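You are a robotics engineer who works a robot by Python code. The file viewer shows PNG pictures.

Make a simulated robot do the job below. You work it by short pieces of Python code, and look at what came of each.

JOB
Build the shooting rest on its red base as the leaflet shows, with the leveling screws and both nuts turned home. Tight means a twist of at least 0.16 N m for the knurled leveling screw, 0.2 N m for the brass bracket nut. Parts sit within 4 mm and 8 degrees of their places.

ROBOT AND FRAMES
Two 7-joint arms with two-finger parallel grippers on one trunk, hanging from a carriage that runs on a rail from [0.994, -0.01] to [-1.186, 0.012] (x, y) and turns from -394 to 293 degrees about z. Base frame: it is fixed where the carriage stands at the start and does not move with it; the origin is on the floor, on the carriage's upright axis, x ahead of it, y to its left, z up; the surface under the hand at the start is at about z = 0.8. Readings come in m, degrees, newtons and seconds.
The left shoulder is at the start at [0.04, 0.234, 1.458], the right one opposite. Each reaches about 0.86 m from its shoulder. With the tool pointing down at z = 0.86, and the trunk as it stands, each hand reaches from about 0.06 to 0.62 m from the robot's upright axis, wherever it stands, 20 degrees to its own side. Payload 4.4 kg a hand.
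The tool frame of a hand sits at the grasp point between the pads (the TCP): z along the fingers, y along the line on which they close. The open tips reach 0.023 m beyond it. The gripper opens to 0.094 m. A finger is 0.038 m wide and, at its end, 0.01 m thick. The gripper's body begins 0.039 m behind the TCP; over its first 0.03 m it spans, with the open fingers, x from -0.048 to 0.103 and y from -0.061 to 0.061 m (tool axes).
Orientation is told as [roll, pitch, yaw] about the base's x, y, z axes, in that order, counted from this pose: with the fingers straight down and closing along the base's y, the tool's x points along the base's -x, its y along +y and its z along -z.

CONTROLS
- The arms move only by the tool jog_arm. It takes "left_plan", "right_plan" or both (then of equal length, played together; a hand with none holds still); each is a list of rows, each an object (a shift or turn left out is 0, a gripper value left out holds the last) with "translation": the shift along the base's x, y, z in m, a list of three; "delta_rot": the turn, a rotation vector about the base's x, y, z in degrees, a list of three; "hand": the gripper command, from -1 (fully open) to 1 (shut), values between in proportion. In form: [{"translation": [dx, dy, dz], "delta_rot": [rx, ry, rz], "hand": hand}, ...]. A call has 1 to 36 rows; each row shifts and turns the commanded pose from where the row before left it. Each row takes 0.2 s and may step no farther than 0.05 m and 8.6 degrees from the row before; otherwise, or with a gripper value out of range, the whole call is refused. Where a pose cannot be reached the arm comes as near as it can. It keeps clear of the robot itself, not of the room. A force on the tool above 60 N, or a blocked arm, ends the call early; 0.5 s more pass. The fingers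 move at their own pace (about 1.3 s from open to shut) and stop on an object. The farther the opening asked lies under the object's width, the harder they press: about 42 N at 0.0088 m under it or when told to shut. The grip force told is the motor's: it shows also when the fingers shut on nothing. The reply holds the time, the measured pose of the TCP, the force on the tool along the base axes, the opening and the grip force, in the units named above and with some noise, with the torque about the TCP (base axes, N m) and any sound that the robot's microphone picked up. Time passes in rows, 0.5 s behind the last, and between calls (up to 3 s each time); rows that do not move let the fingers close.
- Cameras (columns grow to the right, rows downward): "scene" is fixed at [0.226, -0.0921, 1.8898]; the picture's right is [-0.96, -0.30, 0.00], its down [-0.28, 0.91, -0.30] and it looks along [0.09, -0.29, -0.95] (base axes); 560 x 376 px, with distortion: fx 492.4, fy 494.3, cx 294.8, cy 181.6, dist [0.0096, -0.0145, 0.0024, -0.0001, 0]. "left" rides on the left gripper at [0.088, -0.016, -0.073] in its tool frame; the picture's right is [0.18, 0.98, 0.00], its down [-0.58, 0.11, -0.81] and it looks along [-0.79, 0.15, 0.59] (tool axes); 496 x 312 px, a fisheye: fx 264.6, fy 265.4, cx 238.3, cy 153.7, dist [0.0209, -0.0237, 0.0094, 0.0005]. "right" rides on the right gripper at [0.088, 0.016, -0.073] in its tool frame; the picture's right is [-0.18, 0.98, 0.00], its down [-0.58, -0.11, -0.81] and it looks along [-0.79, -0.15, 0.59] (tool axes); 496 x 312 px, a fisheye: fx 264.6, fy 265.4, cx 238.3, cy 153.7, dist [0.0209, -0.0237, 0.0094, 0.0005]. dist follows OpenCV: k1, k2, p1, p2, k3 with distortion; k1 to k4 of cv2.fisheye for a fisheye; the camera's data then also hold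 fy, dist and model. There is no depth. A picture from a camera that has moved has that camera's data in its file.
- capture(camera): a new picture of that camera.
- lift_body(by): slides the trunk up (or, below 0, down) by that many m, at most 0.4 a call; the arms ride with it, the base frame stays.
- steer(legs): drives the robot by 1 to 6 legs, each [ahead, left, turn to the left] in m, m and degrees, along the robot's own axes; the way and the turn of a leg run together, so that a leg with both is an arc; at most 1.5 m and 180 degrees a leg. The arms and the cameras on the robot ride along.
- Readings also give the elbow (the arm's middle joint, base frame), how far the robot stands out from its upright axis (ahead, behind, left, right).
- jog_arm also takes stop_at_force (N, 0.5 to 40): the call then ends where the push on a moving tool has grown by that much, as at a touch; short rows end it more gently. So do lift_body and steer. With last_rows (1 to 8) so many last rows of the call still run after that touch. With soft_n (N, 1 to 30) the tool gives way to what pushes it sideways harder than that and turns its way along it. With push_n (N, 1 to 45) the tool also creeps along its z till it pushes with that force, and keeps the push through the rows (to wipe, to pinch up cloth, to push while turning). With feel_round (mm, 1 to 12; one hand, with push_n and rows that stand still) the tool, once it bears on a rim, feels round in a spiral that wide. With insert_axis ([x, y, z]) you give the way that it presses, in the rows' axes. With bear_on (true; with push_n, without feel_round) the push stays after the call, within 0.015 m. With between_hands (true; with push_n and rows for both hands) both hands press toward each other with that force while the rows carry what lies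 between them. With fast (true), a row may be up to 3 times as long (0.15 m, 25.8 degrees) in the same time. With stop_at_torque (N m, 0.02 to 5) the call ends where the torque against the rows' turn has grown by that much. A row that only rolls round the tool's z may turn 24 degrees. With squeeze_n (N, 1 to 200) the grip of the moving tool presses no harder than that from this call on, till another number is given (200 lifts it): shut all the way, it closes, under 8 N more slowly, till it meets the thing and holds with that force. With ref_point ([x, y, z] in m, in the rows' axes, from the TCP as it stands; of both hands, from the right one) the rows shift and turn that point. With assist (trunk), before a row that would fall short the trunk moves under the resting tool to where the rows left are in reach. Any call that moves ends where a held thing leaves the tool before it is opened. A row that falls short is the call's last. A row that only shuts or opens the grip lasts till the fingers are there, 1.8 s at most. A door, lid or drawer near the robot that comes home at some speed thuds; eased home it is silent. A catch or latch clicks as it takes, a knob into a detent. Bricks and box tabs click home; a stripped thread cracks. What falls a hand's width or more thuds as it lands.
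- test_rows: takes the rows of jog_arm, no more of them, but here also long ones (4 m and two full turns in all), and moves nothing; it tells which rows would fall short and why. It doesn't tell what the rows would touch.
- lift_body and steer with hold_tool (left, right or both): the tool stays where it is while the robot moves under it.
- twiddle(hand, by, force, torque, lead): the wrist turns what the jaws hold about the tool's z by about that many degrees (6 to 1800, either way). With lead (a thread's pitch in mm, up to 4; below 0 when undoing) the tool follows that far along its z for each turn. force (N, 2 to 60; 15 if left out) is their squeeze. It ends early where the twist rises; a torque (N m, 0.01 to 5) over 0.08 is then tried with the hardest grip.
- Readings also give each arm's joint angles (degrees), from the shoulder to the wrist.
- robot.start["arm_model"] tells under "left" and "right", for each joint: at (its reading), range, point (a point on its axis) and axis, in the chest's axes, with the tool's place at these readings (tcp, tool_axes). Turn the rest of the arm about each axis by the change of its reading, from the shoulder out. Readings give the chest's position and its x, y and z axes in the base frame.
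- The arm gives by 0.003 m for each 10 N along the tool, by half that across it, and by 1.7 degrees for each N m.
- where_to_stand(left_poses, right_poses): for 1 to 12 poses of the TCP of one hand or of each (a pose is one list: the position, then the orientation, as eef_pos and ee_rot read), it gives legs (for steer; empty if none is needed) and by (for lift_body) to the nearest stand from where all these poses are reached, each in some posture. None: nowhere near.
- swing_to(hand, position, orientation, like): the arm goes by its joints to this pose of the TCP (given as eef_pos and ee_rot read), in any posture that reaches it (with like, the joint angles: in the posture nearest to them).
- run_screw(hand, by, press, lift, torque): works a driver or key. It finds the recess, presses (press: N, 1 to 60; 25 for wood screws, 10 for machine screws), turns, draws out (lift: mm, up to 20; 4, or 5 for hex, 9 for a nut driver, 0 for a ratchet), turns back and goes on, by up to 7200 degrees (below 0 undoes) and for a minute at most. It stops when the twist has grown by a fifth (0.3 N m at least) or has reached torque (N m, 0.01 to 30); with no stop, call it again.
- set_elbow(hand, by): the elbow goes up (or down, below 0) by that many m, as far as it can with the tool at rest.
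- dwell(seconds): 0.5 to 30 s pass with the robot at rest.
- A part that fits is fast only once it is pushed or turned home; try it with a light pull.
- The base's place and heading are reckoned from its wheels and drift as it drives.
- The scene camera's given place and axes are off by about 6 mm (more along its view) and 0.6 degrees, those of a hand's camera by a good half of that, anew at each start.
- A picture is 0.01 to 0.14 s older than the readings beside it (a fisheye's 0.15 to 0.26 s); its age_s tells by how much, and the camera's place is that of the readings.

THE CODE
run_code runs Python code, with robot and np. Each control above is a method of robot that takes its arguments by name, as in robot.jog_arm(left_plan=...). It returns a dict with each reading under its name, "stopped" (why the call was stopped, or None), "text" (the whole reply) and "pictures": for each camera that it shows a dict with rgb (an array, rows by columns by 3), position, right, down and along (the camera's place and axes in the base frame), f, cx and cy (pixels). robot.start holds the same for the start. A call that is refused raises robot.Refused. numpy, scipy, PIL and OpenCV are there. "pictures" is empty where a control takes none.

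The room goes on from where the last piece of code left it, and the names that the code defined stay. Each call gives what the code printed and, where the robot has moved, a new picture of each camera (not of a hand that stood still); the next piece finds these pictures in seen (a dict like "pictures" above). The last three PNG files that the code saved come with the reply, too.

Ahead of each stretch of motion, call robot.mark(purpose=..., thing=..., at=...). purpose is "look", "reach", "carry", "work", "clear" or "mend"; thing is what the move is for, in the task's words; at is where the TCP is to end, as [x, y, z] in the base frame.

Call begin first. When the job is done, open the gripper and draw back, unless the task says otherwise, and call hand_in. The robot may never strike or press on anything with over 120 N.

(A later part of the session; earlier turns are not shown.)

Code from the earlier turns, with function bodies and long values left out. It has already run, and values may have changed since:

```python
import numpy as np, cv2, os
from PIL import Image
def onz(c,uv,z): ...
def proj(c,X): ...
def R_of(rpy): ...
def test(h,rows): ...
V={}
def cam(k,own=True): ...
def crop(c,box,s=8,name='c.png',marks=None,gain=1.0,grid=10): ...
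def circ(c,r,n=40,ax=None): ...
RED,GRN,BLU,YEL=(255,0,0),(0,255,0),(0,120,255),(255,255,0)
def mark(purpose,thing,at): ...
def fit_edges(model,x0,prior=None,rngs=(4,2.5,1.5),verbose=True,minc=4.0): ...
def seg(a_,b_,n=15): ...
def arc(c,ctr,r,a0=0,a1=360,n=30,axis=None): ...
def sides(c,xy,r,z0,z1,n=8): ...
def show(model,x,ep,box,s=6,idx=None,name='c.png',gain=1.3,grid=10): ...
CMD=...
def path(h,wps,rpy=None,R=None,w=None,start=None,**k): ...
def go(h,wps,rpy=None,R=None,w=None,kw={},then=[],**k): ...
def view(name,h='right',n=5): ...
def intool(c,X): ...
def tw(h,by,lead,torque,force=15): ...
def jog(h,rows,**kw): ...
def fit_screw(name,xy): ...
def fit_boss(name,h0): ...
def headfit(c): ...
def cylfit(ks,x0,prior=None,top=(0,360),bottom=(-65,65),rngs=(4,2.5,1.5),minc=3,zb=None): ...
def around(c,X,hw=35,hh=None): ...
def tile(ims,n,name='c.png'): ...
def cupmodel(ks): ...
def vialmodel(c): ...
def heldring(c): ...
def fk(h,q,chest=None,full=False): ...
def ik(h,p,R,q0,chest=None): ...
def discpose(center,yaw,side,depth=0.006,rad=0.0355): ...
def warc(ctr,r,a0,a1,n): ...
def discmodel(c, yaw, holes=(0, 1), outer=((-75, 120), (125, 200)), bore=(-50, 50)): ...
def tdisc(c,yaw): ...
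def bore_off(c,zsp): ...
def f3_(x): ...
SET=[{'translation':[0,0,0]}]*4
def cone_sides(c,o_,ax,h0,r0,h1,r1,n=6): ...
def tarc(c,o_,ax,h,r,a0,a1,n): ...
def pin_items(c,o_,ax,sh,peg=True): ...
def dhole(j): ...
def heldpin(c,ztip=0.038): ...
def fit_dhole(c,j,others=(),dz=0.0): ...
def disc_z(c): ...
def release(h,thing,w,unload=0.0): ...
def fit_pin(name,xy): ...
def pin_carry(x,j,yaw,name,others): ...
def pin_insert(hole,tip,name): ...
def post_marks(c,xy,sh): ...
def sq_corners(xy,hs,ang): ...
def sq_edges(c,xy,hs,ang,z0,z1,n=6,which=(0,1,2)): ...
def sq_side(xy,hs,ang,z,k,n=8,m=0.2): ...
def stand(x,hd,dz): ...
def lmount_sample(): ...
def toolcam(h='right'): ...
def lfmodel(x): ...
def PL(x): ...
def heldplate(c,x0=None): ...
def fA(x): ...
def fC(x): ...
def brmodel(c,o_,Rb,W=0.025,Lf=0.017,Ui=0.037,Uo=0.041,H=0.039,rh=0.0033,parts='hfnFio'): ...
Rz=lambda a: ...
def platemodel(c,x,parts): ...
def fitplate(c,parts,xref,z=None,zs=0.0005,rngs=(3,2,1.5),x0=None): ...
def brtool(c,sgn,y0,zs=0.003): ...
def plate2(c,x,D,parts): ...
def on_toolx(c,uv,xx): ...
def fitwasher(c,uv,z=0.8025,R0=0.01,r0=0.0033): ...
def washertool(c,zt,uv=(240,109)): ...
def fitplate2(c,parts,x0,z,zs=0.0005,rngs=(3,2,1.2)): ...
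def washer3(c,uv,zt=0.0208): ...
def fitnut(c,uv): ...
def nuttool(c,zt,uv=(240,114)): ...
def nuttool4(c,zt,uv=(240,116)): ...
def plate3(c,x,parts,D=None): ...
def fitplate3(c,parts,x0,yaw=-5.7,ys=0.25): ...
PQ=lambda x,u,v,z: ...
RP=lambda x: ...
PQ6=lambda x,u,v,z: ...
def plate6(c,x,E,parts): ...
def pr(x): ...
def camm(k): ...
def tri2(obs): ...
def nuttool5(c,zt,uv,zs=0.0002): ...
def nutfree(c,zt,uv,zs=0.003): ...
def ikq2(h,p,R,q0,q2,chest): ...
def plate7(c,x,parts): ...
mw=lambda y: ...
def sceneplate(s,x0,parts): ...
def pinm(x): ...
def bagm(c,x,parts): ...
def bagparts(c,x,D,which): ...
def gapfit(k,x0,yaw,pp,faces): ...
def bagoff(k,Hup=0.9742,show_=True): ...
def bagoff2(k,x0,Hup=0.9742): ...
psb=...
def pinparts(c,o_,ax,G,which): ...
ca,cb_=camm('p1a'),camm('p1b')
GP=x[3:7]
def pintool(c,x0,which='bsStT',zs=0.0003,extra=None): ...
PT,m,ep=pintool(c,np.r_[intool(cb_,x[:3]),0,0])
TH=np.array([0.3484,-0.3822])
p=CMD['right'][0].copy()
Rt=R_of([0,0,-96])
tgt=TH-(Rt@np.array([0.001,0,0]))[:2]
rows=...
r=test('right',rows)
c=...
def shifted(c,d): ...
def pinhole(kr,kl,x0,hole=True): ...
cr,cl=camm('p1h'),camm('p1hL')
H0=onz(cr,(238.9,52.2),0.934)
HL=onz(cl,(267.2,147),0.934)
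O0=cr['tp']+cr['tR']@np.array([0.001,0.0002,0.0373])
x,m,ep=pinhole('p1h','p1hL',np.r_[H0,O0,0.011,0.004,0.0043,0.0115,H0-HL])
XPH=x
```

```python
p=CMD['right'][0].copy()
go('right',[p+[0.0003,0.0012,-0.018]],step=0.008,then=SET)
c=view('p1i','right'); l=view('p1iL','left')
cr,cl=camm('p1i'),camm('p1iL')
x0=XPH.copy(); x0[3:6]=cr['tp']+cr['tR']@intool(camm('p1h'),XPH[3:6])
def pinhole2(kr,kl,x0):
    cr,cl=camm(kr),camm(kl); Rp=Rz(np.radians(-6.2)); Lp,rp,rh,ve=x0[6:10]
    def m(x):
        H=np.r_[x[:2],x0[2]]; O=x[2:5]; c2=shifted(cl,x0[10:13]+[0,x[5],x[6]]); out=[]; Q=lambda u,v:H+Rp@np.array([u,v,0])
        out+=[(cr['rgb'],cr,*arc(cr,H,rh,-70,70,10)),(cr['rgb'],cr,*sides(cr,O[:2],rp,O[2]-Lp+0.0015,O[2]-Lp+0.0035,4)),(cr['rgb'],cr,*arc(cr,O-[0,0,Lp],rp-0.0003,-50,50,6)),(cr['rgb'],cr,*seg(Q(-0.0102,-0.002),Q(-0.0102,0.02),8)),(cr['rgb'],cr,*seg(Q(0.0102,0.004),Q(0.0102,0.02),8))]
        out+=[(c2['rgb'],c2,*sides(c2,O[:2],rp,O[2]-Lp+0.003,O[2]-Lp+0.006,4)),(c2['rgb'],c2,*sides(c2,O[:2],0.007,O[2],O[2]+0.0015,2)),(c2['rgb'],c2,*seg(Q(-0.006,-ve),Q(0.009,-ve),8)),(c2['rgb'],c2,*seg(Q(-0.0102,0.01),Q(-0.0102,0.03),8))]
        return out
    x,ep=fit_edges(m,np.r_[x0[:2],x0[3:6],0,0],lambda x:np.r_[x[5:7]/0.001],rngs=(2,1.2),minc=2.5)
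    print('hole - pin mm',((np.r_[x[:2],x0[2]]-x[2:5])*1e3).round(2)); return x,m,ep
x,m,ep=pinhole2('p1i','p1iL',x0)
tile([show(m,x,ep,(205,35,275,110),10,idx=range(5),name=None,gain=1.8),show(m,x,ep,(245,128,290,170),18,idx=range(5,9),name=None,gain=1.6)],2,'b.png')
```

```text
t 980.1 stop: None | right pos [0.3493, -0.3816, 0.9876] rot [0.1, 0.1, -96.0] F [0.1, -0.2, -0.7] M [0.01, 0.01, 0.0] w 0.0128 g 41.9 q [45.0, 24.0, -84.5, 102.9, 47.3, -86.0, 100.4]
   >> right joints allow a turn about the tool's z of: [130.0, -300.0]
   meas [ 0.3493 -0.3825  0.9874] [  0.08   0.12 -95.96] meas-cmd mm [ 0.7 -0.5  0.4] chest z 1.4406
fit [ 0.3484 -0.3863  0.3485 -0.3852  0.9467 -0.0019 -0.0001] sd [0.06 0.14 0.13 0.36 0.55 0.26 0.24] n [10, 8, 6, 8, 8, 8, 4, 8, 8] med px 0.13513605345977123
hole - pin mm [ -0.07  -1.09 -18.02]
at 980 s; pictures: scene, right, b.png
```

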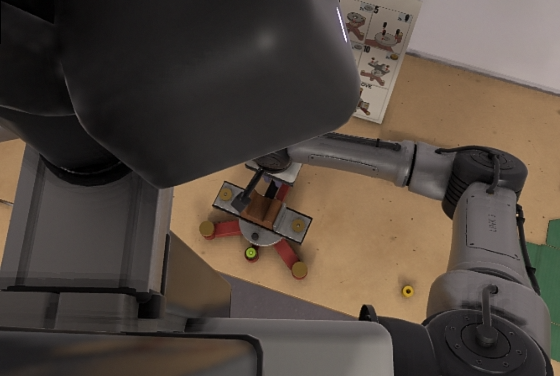

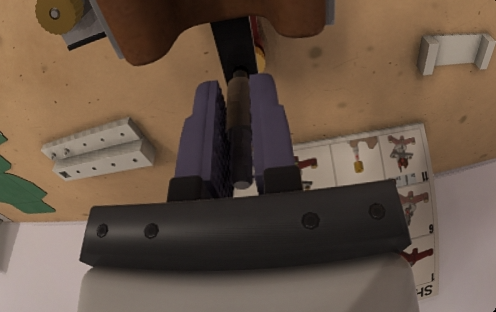

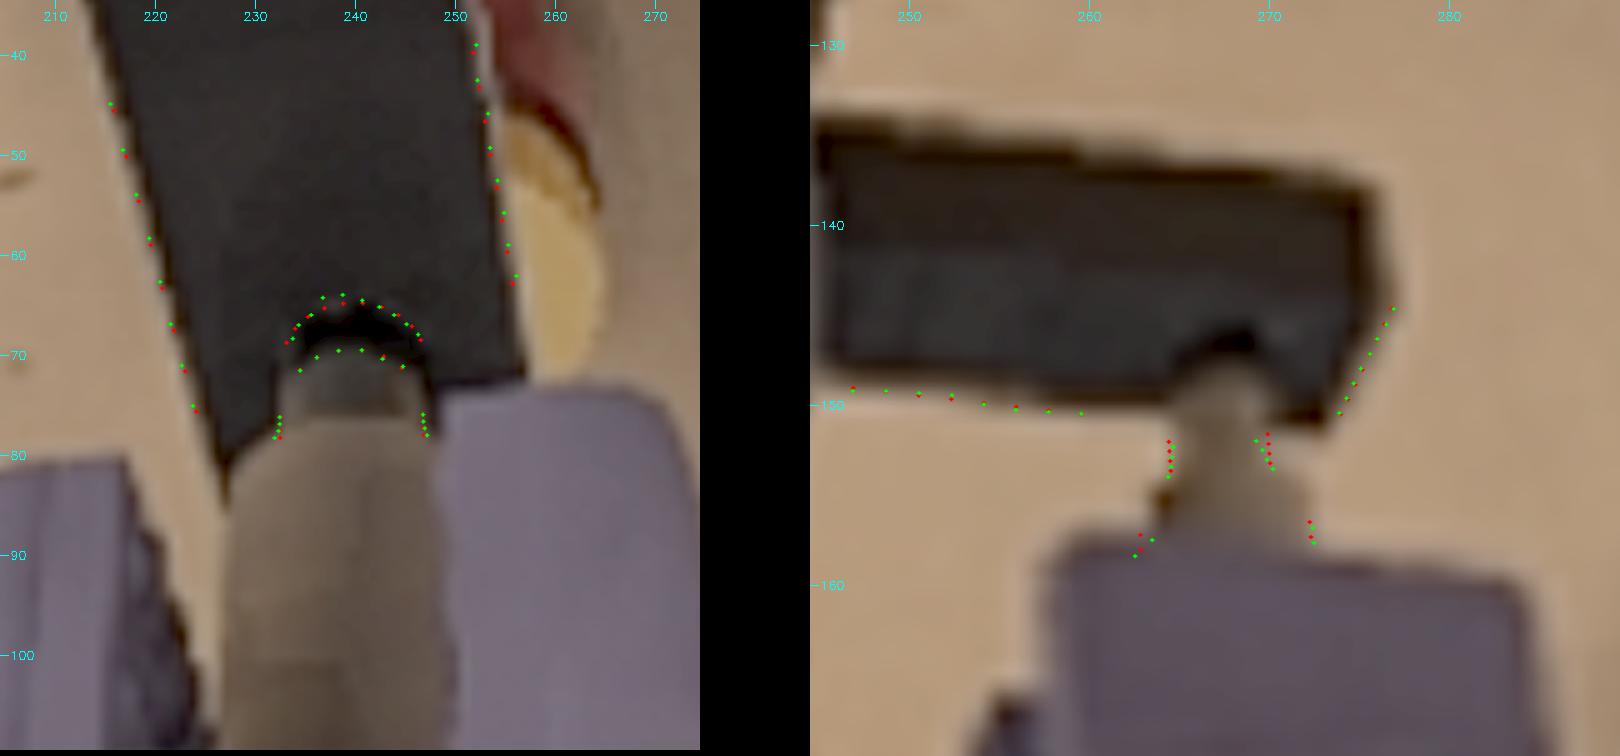

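```python
rows=[{'translation':[0,-0.0008,-0.001]}]+[{'translation':[0,0,-0.002]}]*12
r=jog('right',rows,stop_at_force=4)
c=view('p1j','right'); l=view('p1jL','left')
tile([crop(c,(195,20,290,130),8,None,gain=1.8),crop(l,(240,120,295,175),16,None,gain=1.6)],2,'b.png')
```

```text
t 982.6 stop: stopped in row 10 (right hand): the force on the tool changed by as much as was asked; the commanded pose now lies on the row's line, as far along as the tool got | right pos [0.3481, -0.3821, 0.9717] rot [0.1, 0.1, -96.0] F [-0.2, -0.3, 1.8] M [0.02, 0.01, 0.01] w 0.0128 g 42.1 q [44.7, 23.6, -85.7, 100.8, 46.7, -83.9, 99.9]
   >> right joints allow a turn about the tool's z of: [130.0, -300.0] | heard: snap
   meas [ 0.3478 -0.3827  0.9711] [  0.12   0.06 -95.96] meas-cmd mm [-0.8  0.1  0. ] chest z 1.4406
at 983 s; pictures: scene, right, b.png
```

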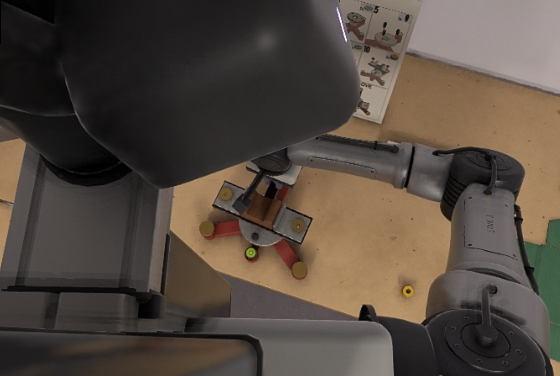

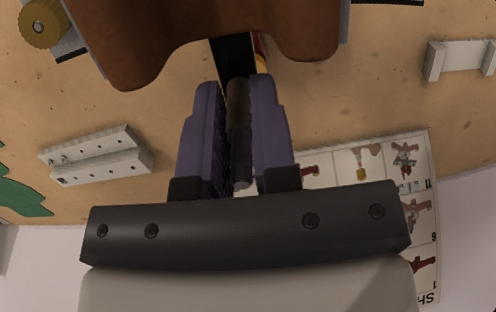

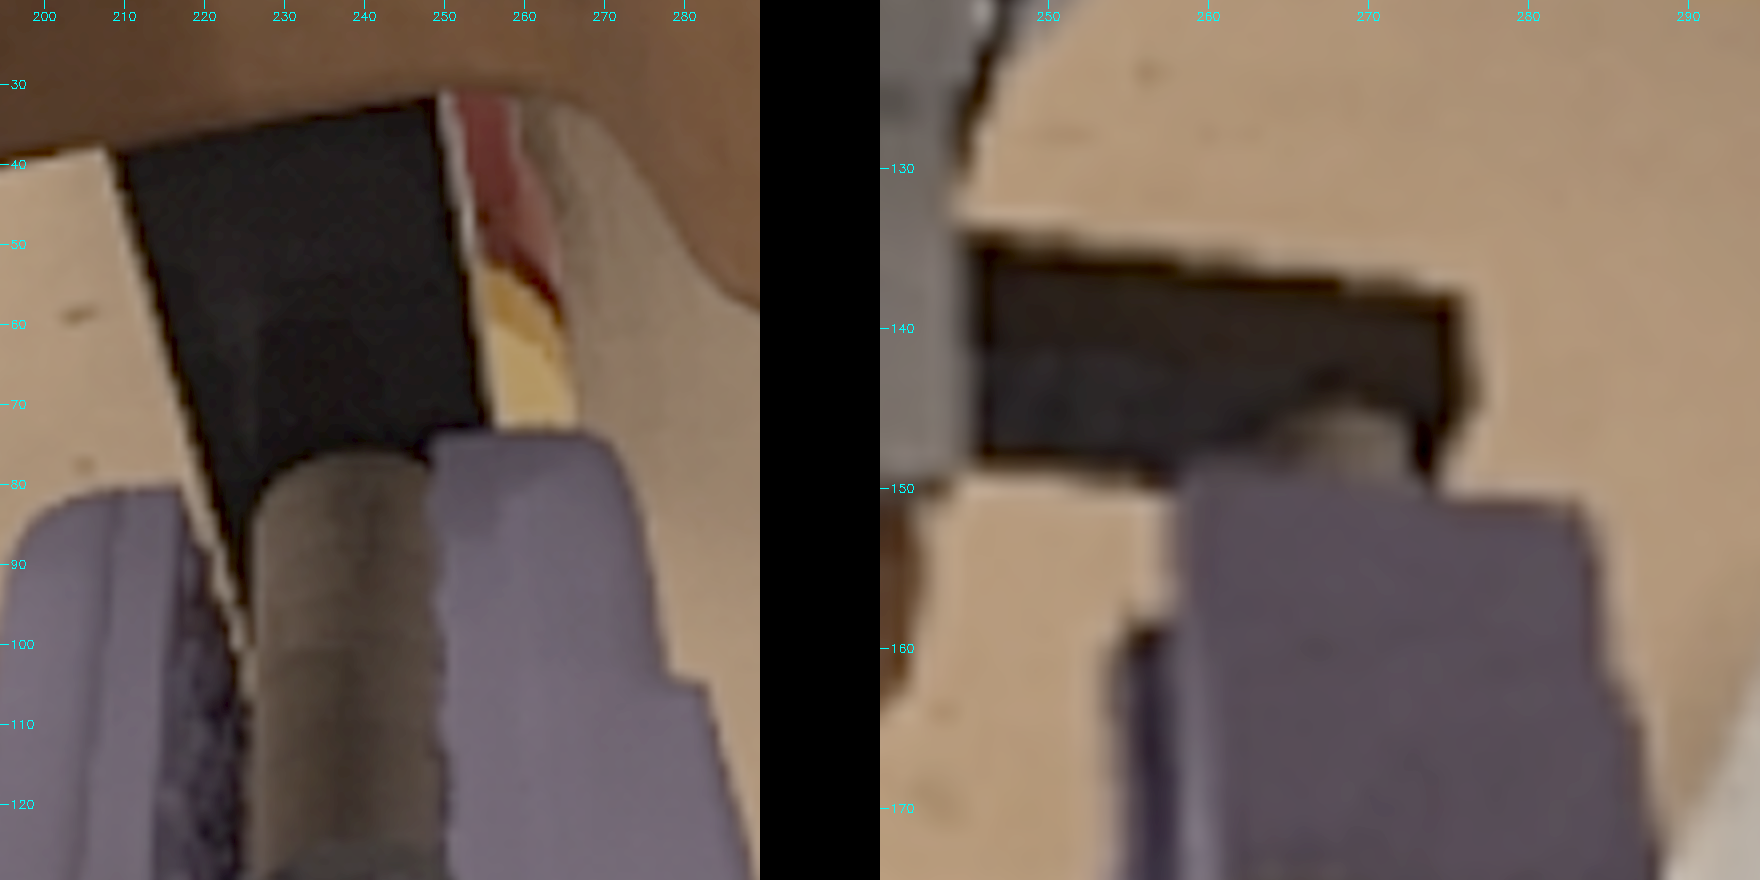

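```python
cr,cl=camm('p1j'),camm('p1jL'); c2=shifted(cl,XPH[10:13]); H=XPH[:3]
Hr=np.r_[x[:2],XPH[2]]
a=crop(cl,(245,130,290,165),22,None,[(proj(c2,circ(H,0.007,24)),RED),(proj(c2,circ(H+[0,0,0.002],0.007,24)),BLU)],gain=1.8)
b=crop(cr,(210,60,270,100),16,None,[(proj(cr,circ(Hr,0.007,24)),RED),(proj(cr,circ(Hr+[0,0,0.002],0.007,24)),BLU)],gain=2.2)
tile([a,b],2,'b.png')
```

```text
at 983 s; pictures: b.png
```

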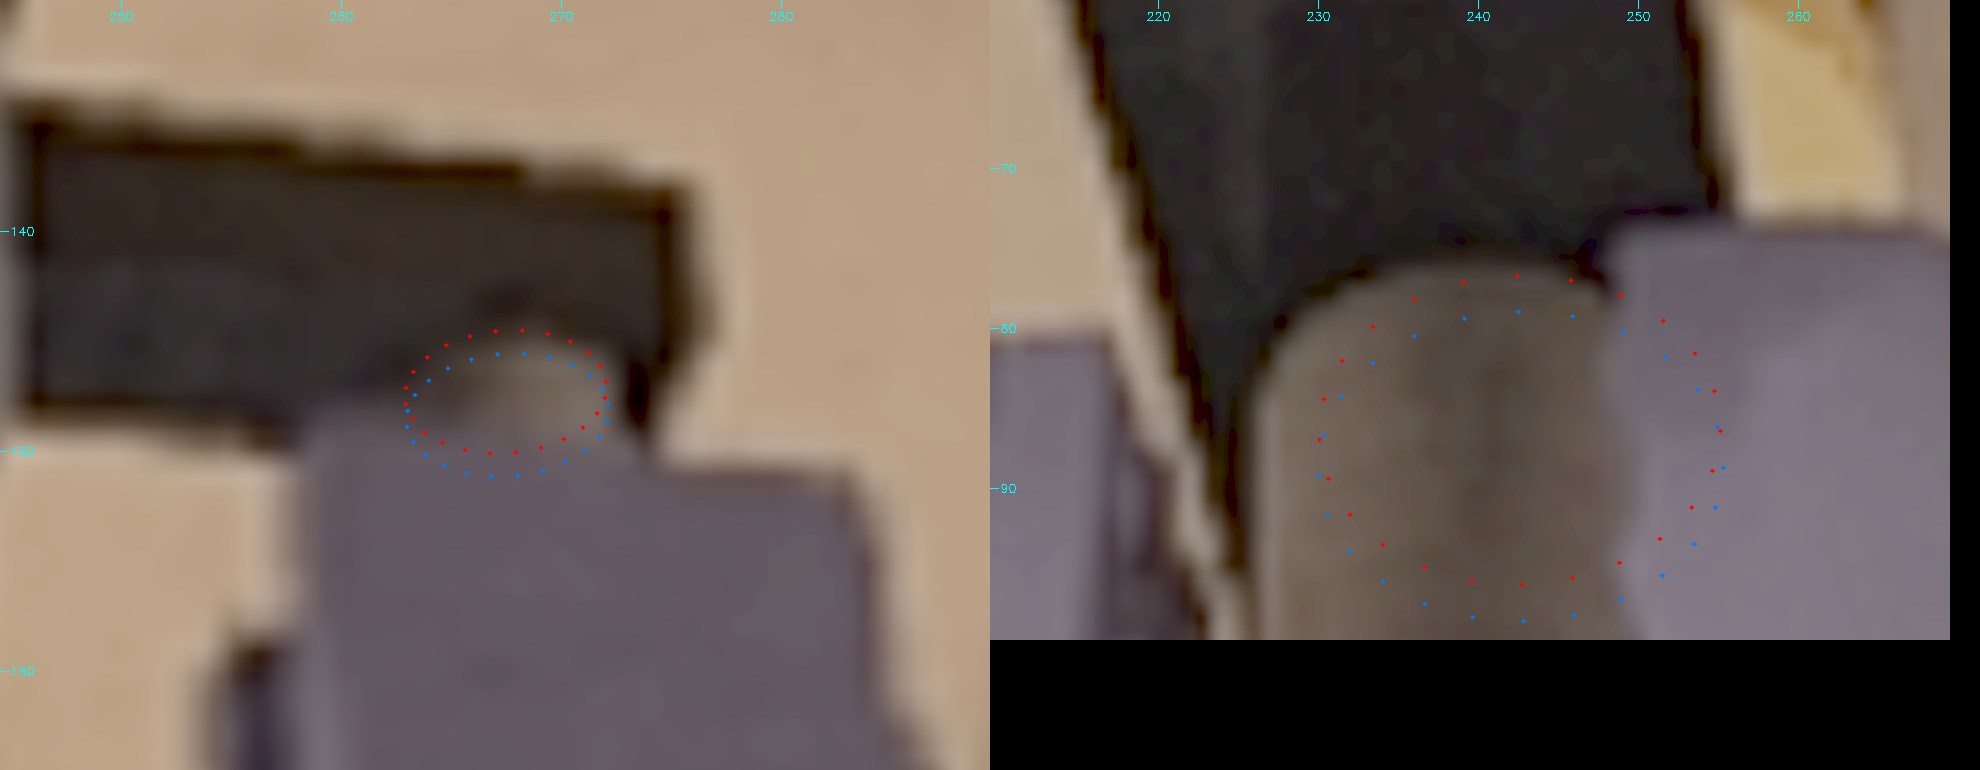

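```python
SL=tri2([('w2h',(24.5,56.3)),('n1o',(377.5,142.3)),('n1h',(25,56.3))])
SLxy=np.array([0.0245,-0.2645]); p=CMD['right'][0].copy()
rows=path('right',[[p[0],p[1],1.045],[0.20,-0.36,1.03],[*SLxy,0.95],[*SLxy,0.875]],rpy=[0,0,-96],w=0.04,w_at=0.2,blend=0.035,step=0.04)
r=test('right',rows+[{'translation':[0,0,-0.045]}])
```

```text
[ 0.0249 -0.2679  0.8205] sd [1.99 0.53 1.62] res mm [np.float64(1.1), np.float64(1.37), np.float64(1.19)]
16 rows: every row is in reach
at 983 s; pictures: scene
```

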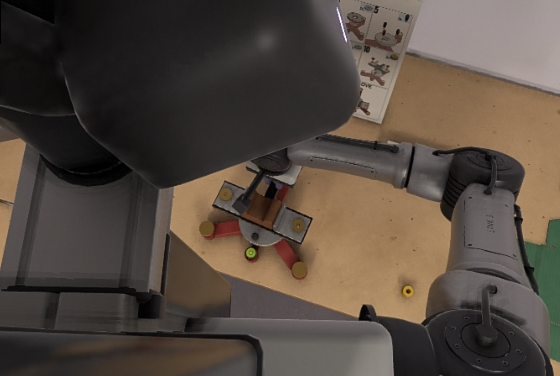

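```python
SLxy=np.array([0.0245,-0.266])
release('right','stop pin',0.026,unload=0.0005)
p=CMD['right'][0].copy()
mark('reach','yellow sleeve',[*SLxy,0.83])
go('right',[[p[0],p[1],1.05],[0.20,-0.36,1.03],[*SLxy,0.95],[*SLxy,0.875]],rpy=[0,0,-96],w=0.04,w_at=0.2,blend=0.03,step=0.04,then=SET)
c=view('s1a','right'); l=view('fin1','left'); s=view('sc_c','scene')
x,m,ep=sceneplate(s,[0.3556,-0.312,np.radians(-6)/10],psb)
tile([crop(c,(195,25,290,120),9,None,gain=1.3),crop(l,(215,105,310,200),9,None,gain=1.5)],2,'b.png')
```

```text
t 983.6 stop: None | right pos [0.3487, -0.381, 0.9729] rot [-0.1, 0.1, -96.0] F [0.5, 0.3, -0.3] M [0.03, -0.01, -0.01] w 0.0259 g 0.1 q [44.7, 23.7, -85.6, 101.0, 46.7, -84.1, 100.1]
   >> right joints allow a turn about the tool's z of: [130.0, -300.0]
   meas [ 0.3489 -0.3817  0.9721] [ -0.05   0.15 -95.99] meas-cmd mm [0.3 1.1 0.5] chest z 1.4406
t 987.5 stop: None | right pos [0.0246, -0.2657, 0.8744] rot [0.0, 0.2, -96.0] F [-0.4, 0.5, -0.1] M [0.01, -0.01, 0.02] w 0.0399 g 0.1 q [22.0, 63.5, -93.6, 113.9, 24.1, -52.3, 98.5]
   >> right joints allow a turn about the tool's z of: [170.0, -300.0]
   meas [ 0.0245 -0.266   0.8745] [ -0.01   0.19 -95.99] meas-cmd mm [-0.   0.  -0.5] chest z 1.4402
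fit [ 0.3555 -0.3125 -0.0117] sd [0.29 0.14 0.19] n [10, 12, 10, 8, 10, 10] med px 0.18390811120101377
[ 0.3555 -0.3125] -6.696403409875893
at 988 s; pictures: scene, right, b.png
```

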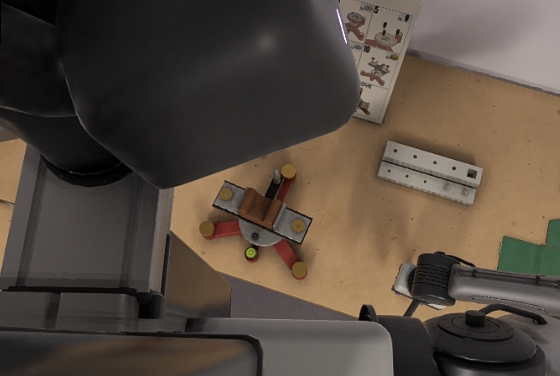

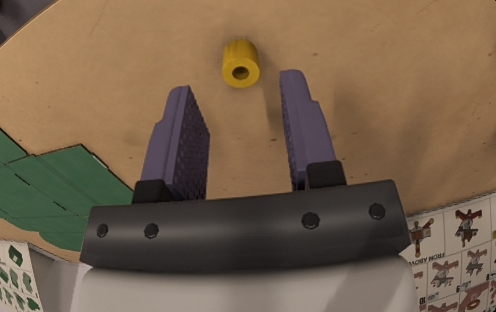

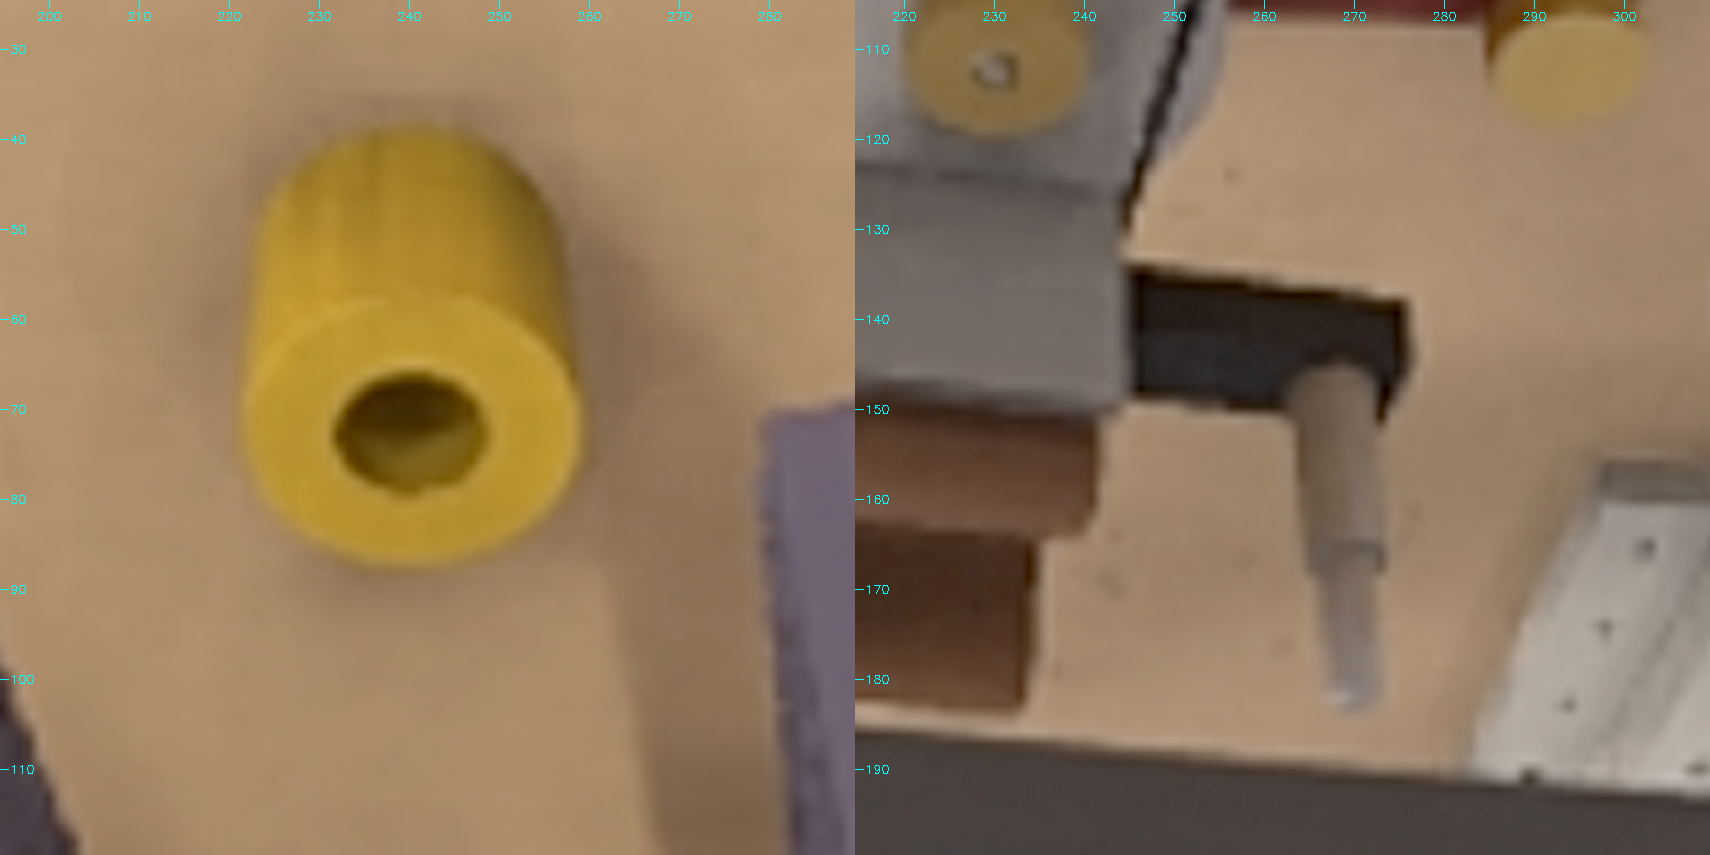

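```python
c=cam('s1a'); z0=0.8003+c['tp'][2]-c['meas'][0][2]; img=c['rgb']
m=lambda x:[(img,c,*arc(c,[x[0],x[1],z0+x[2]],x[3],0,360,40)),(img,c,*arc(c,[x[0],x[1],z0+x[2]],x[4],0,360,18)),(img,c,*arc(c,[x[0],x[1],z0],x[3],-65,65,20))]
p=onz(c,(240.3,72.5),z0+0.022)
XS,ep=fit_edges(m,[p[0],p[1],0.022,0.011,0.005],rngs=(3,2,1.2),minc=2.5)
a=crop(V['w1a'],(400,150,470,235),9,None,gain=1.5,grid=0)[::-1,::-1]; b=crop(V['n1u'],(80,130,155,215),9,None,gain=1.3,grid=0)[::-1,::-1]; d=crop(V['w1g'],(420,175,496,260),9,None,gain=1.5,grid=0)[::-1,::-1]
tile([a,b,d],3,'b.png')
```

```text
fit [ 0.0245 -0.2672  0.0215  0.0109  0.0049] sd [0.05 0.1  0.17 0.05 0.06] n [40, 18, 20] med px 0.11519155643998676
at 988 s; pictures: none, as the robot has not moved
```

```python
a=np.ascontiguousarray(crop(V['w1a']['rgb'],(400,150,470,235),9,None,gain=1.5,grid=0)[::-1,::-1]); b=np.ascontiguousarray(crop(V['n1u']['rgb'],(80,130,155,215),9,None,gain=1.3,grid=0)[::-1,::-1]); d=np.ascontiguousarray(crop(V['w1g']['rgb'],(420,175,496,260),9,None,gain=1.5,grid=0)[::-1,::-1])
out=np.hstack([cv2.resize(i,(600,730)) for i in (a,b,d)]); Image.fromarray(out).save('leaf12.png'); print(out.shape)
```

```text
(730, 1800, 3)
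at 988 s; pictures: leaf12.png
```

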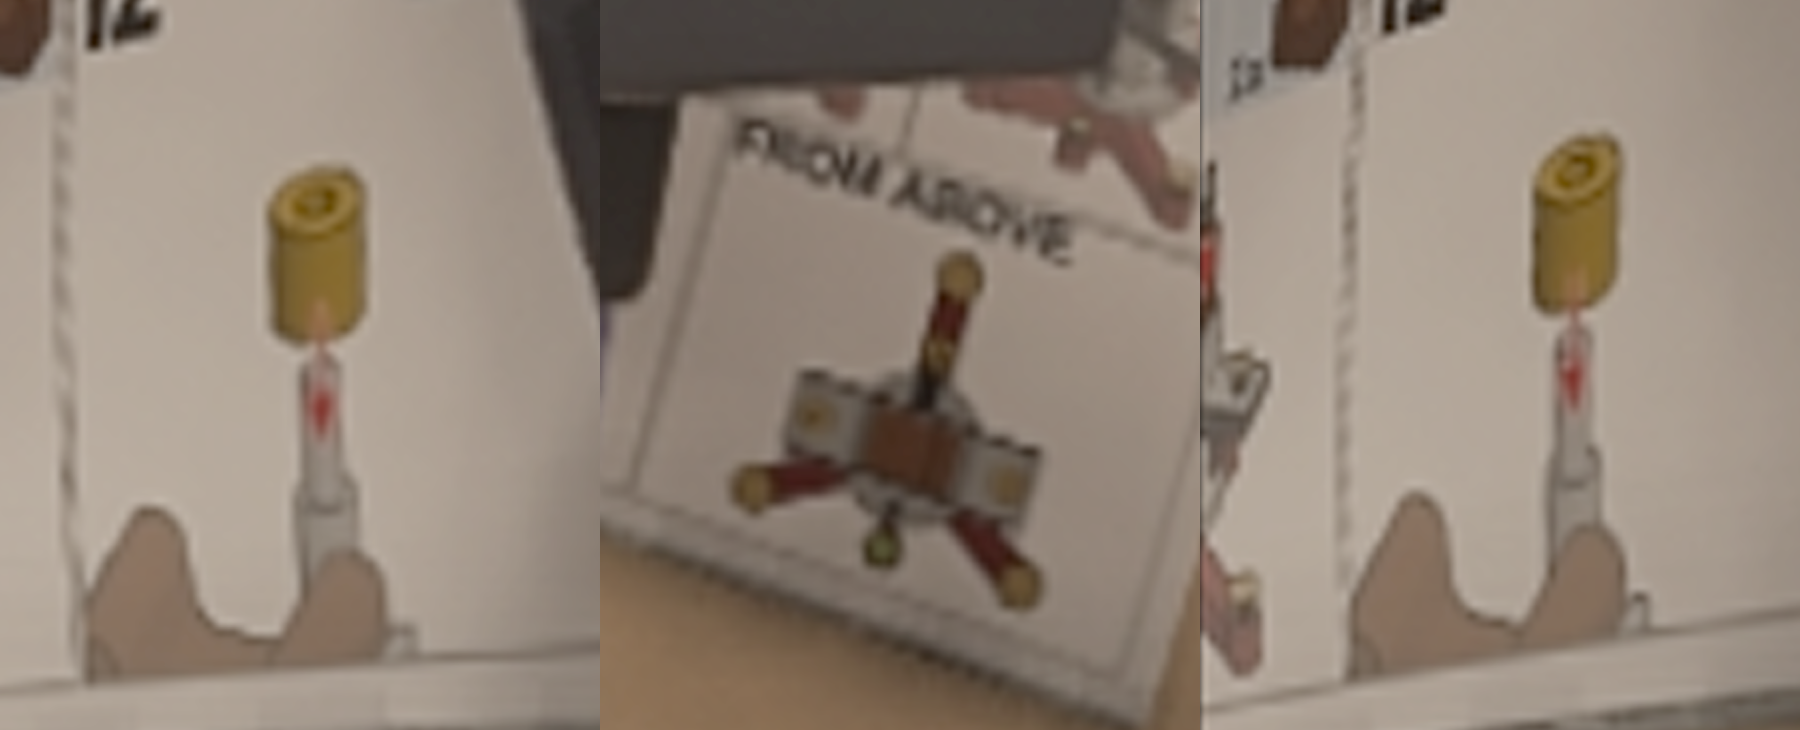

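```python
g=[XS[0],XS[1],0.833]
mark('reach','yellow sleeve',g)
go('right',[[g[0],g[1],0.86],g],w=0.034,step=0.018,blend=0.01,then=[{'hand':1.0}]+SET,kw={'squeeze_n':25})
c=view('s1g','right')
def sleevetool(c,zb,zs=0.0003):
    img=c['rgb']; H,R_,r_=XS[2:5]
    def m(x):
        o_=c['tp']+c['tR']@np.array(x[:3]); ax=c['tR']@np.array([x[3]*10,0,-1.0])
        return [(img,c,*tarc(c,o_,ax,0,R_,-50,50,16)),(img,c,*tarc(c,o_,ax,H,r_,0,360,20)),(img,c,*tarc(c,o_,ax,H,R_,140,220,14)),(img,c,*tarc(c,o_,ax,H,R_,-45,45,12))]
    x,ep=fit_edges(m,[0,0,zb,0],lambda x:[(x[2]-zb)/zs,x[3]/0.001],rngs=(3,2,1.2),minc=2.5); print('tilt',np.degrees(x[3]*10)); return x,m,ep
ST,m,ep=sleevetool(c,c['meas'][0][2]-0.8003)
show(m,ST,ep,(195,60,290,160),8,name='b.png',gain=1.3)
```

```text
t 990.6 stop: None | right pos [0.0251, -0.2651, 0.8326] rot [0.0, 0.2, -96.0] F [0.7, -0.4, -0.2] M [-0.01, 0.01, 0.01] w 0.0206 g 24.2 q [19.9, 59.0, -93.3, 105.4, 23.3, -48.2, 97.9]
   >> right joints allow a turn about the tool's z of: [170.0, -310.0]
   meas [ 0.0247 -0.2657  0.8325] [  0.06   0.2  -95.96] meas-cmd mm [ 0.3  1.5 -0.5] chest z 1.4402
fit [-0.0011  0.0001  0.0319 -0.0002] sd [0.21 0.06 0.2  0.42] n [16, 20, 14, 12] med px 0.10780895156388713
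tilt -0.0865267814202363
at 991 s; pictures: scene, right, b.png
```

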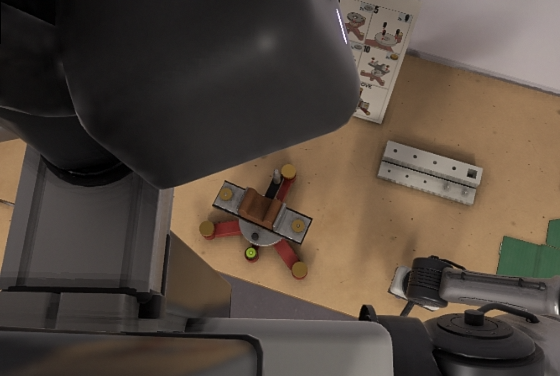

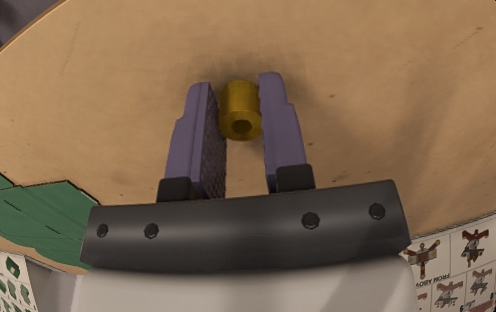

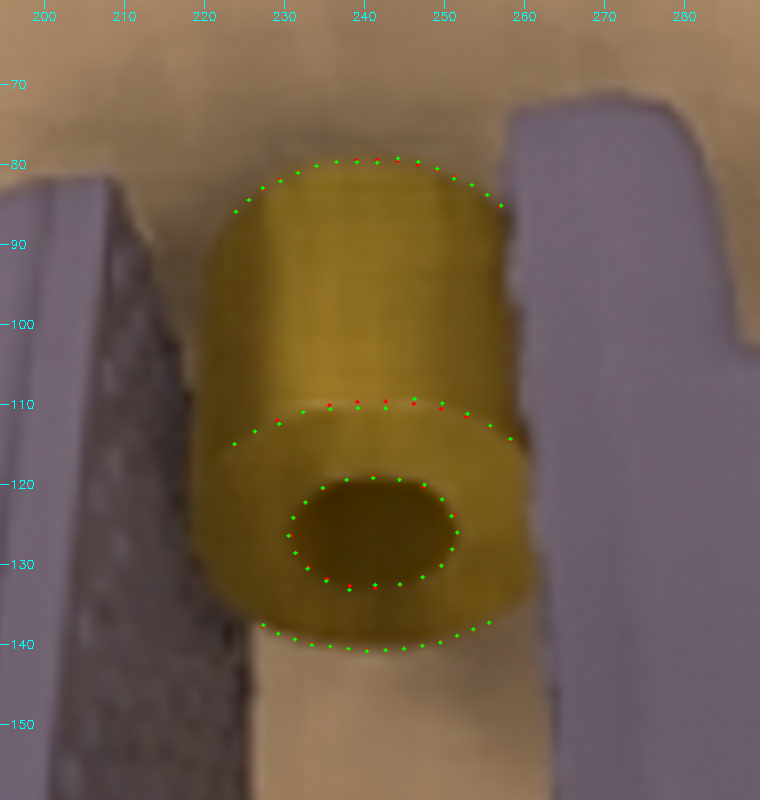

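```python
p=CMD['right'][0].copy(); Rt=R_of([0,0,-96]); tgt=np.array([0.3478,-0.3822])-(Rt@np.r_[ST[:2],0])[:2]
mark('carry','yellow sleeve',[*tgt,1.0])
rows=path('right',[[p[0],p[1],0.94],[0.22,-0.37,1.062],[*tgt,1.062],[*tgt,1.032]],R=Rt,blend=0.05,step=0.035)
r=test('right',rows)
if 'every row' in r['text']:
    jog('right',rows+SET)
    c=view('s1h','right'); l=view('s1hL','left')
    tile([crop(c,(195,0,290,150),7,None,gain=1.8),crop(l,(240,130,300,200),14,None,gain=1.5)],2,'b.png')
```

```text
17 rows: every row is in reach
t 994.9 stop: None | right pos [0.348, -0.38, 1.0316] rot [0.0, 0.2, -96.0] F [0.0, -0.3, -0.8] M [0.0, 0.0, -0.03] w 0.0206 g 23.6 q [48.2, 25.1, -83.1, 109.1, 50.9, -90.9, 103.4]
   >> right joints allow a turn about the tool's z of: [100.0, -300.0]
   meas [ 0.3479 -0.38    1.0316] [  0.06   0.19 -96.  ] meas-cmd mm [ 0.1  1.2 -0.4] chest z 1.4402
at 995 s; pictures: scene, right, b.png
```

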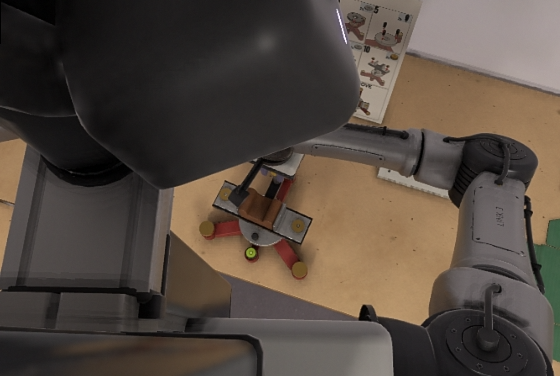

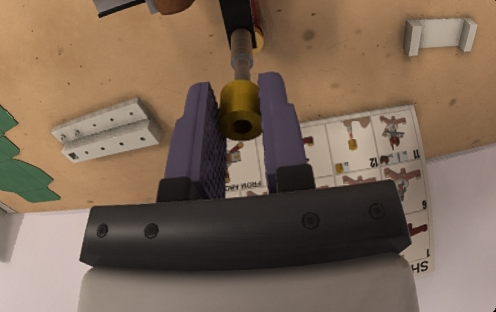

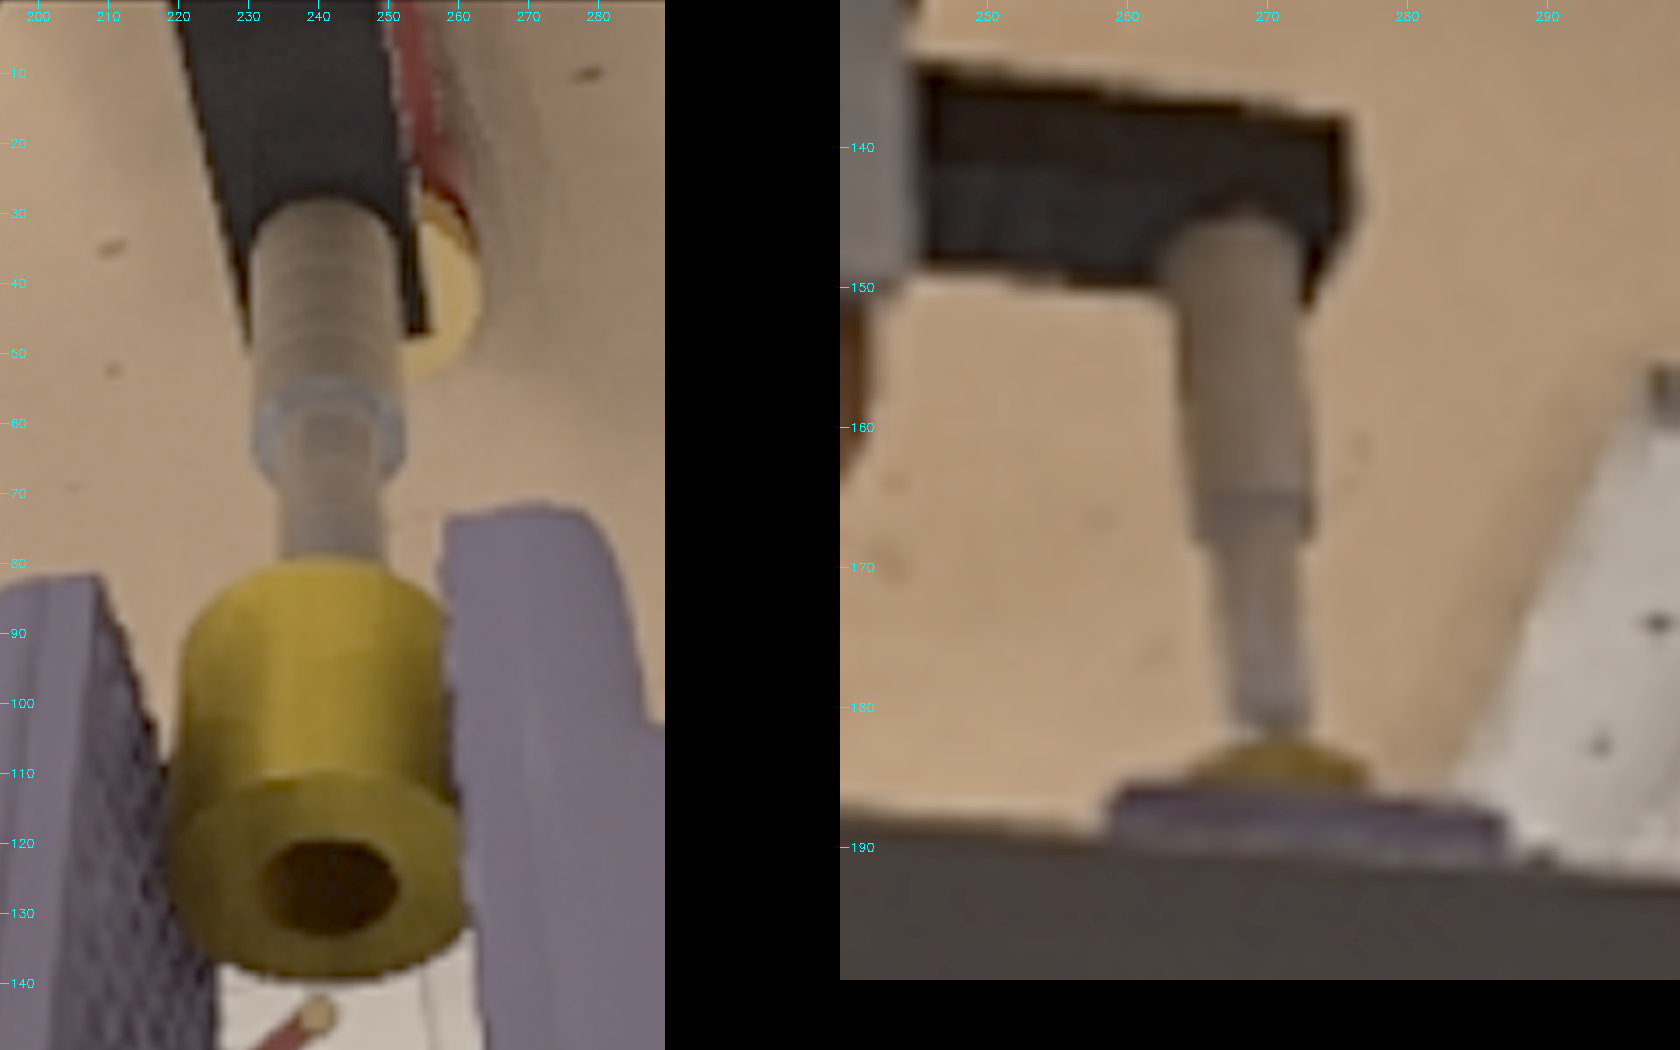

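```python
cr,cl=camm('s1h'),camm('s1hL')
ST2,_,_=sleevetool(cr,0.0319); SB=cr['tp']+cr['tR']@ST2[:3]
mr=lambda x:pinparts(cr,np.r_[x[:3]],[x[3]*10,0,1],GP,'bsS')+[(cr['rgb'],cr,*sides(cr,x[:2]+[x[3]*0.48,0],GP[1],x[2]+0.044,x[2]+0.05,6))]
xr,ep=fit_edges(mr,[0.3485,-0.382,0.934,0],lambda x:[(x[2]-0.934)/0.0005,x[3]/0.002],rngs=(2.5,1.5,1.0),minc=2.5)
top=xr[:3]+np.array([xr[3]*10*0.0585,0,0.0585]); print('right cam: pin top - sleeve bottom mm',((top-SB)*1e3).round(2))
ml=lambda x:[(cl['rgb'],cl,*sides(cl,[0.3485,x[0]],GP[1],x[1]+0.048,x[1]+0.056,6)),(cl['rgb'],cl,*arc(cl,[0.3485,x[2],x[3]],XS[3],-50,50,12)),(cl['rgb'],cl,*arc(cl,[0.3485,x[4],x[1]],0.007,-50,50,8))]
xl,epl=fit_edges(ml,[-0.381,0.935,-0.381,1.0005,-0.381],rngs=(2,1.2),minc=2.5); print('left cam: pin - sleeve y mm',(xl[0]-xl[2])*1e3,'gap z mm',(xl[3]-xl[1]-0.0585)*1e3,'pin lean mm',(xl[0]-xl[4])*1e3)
tile([show(mr,xr,ep,(215,15,270,95),10,name=None,gain=1.6),show(ml,xl,epl,(250,135,290,195),14,name=None,gain=1.5)],2,'b.png')
```

```text
fit [-0.001   0.0001  0.032  -0.0008] sd [0.18 0.07 0.18 0.42] n [16, 20, 14, 12] med px 0.15087168498022357
tilt -0.4765285970592415
fit [ 0.3491 -0.3798  0.9375  0.0001] sd [0.15 0.53 0.94 0.23] n [10, 12, 12, 12] med px 0.10226970947259585
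right cam: pin top - sleeve bottom mm [ 1.27  1.06 -3.73]
fit [-0.3803  0.9344 -0.3798  0.9998 -0.3799] sd [0.17 0.24 0.55 0.18 0.44] n [12, 12, 8] med px 0.09200475773559895
left cam: pin - sleeve y mm -0.5011943034838318 gap z mm 6.87141673378077 pin lean mm -0.4033534325174615
at 995 s; pictures: b.png
```

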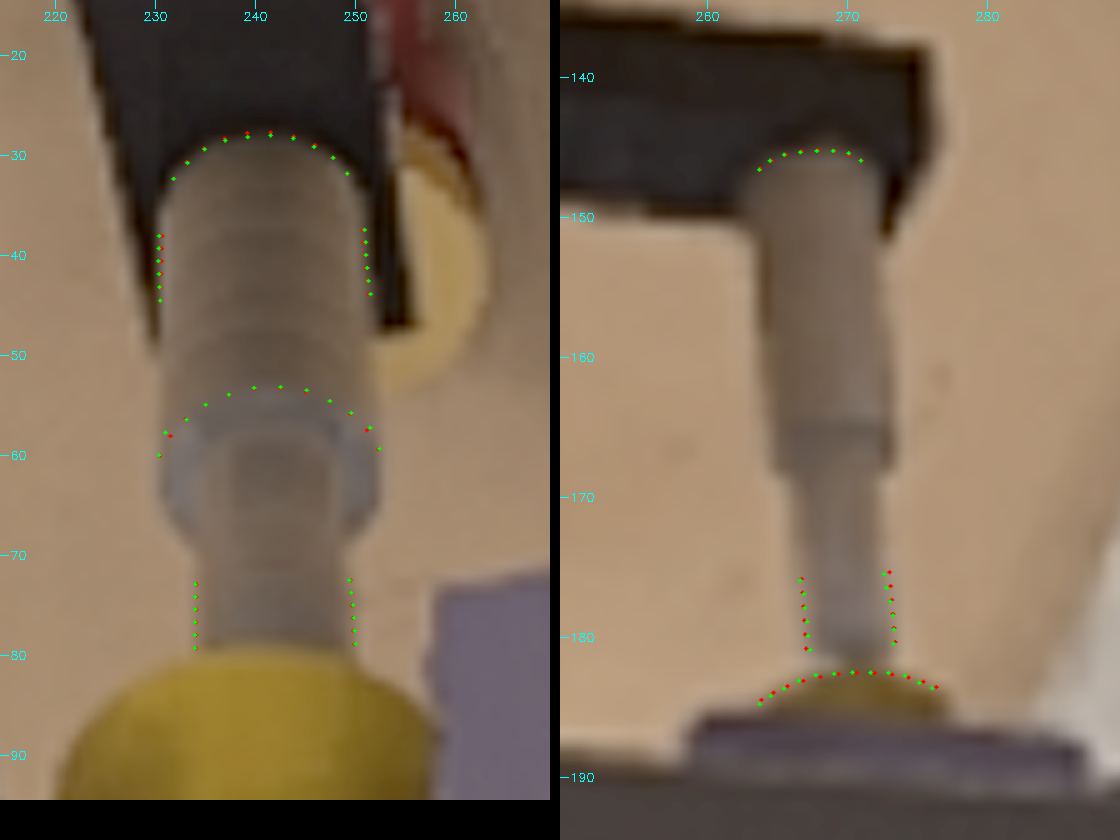

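```python
rows=[{'translation':[0.0008,-0.0006,-0.002]}]+[{'translation':[0,0,-0.002]}]*4+[{'translation':[0,0,-0.003]}]*9
r=jog('right',rows,stop_at_force=4)
c=view('s1j','right'); l=view('s1jL','left')
tile([crop(c,(195,20,290,160),7,None,gain=1.8),crop(l,(240,130,300,200),14,None,gain=1.5)],2,'b.png')
```

```text
t 998.4 stop: stopped in row 14 (right hand): the force on the tool changed by as much as was asked; the commanded pose now lies on the row's line, as far along as the tool got | right pos [0.3481, -0.3805, 1.0002] rot [0.0, 0.2, -96.0] F [0.7, -0.9, 0.7] M [-0.02, -0.01, -0.01] w 0.0205 g 23.6 q [46.0, 24.5, -84.1, 105.0, 48.3, -87.5, 101.4]
   >> right joints allow a turn about the tool's z of: [130.0, -300.0]
   meas [ 0.3482 -0.3812  0.9997] [  0.09   0.18 -95.99] meas-cmd mm [-0.3  0.5  0. ] chest z 1.4402
at 998 s; pictures: scene, right, b.png
```

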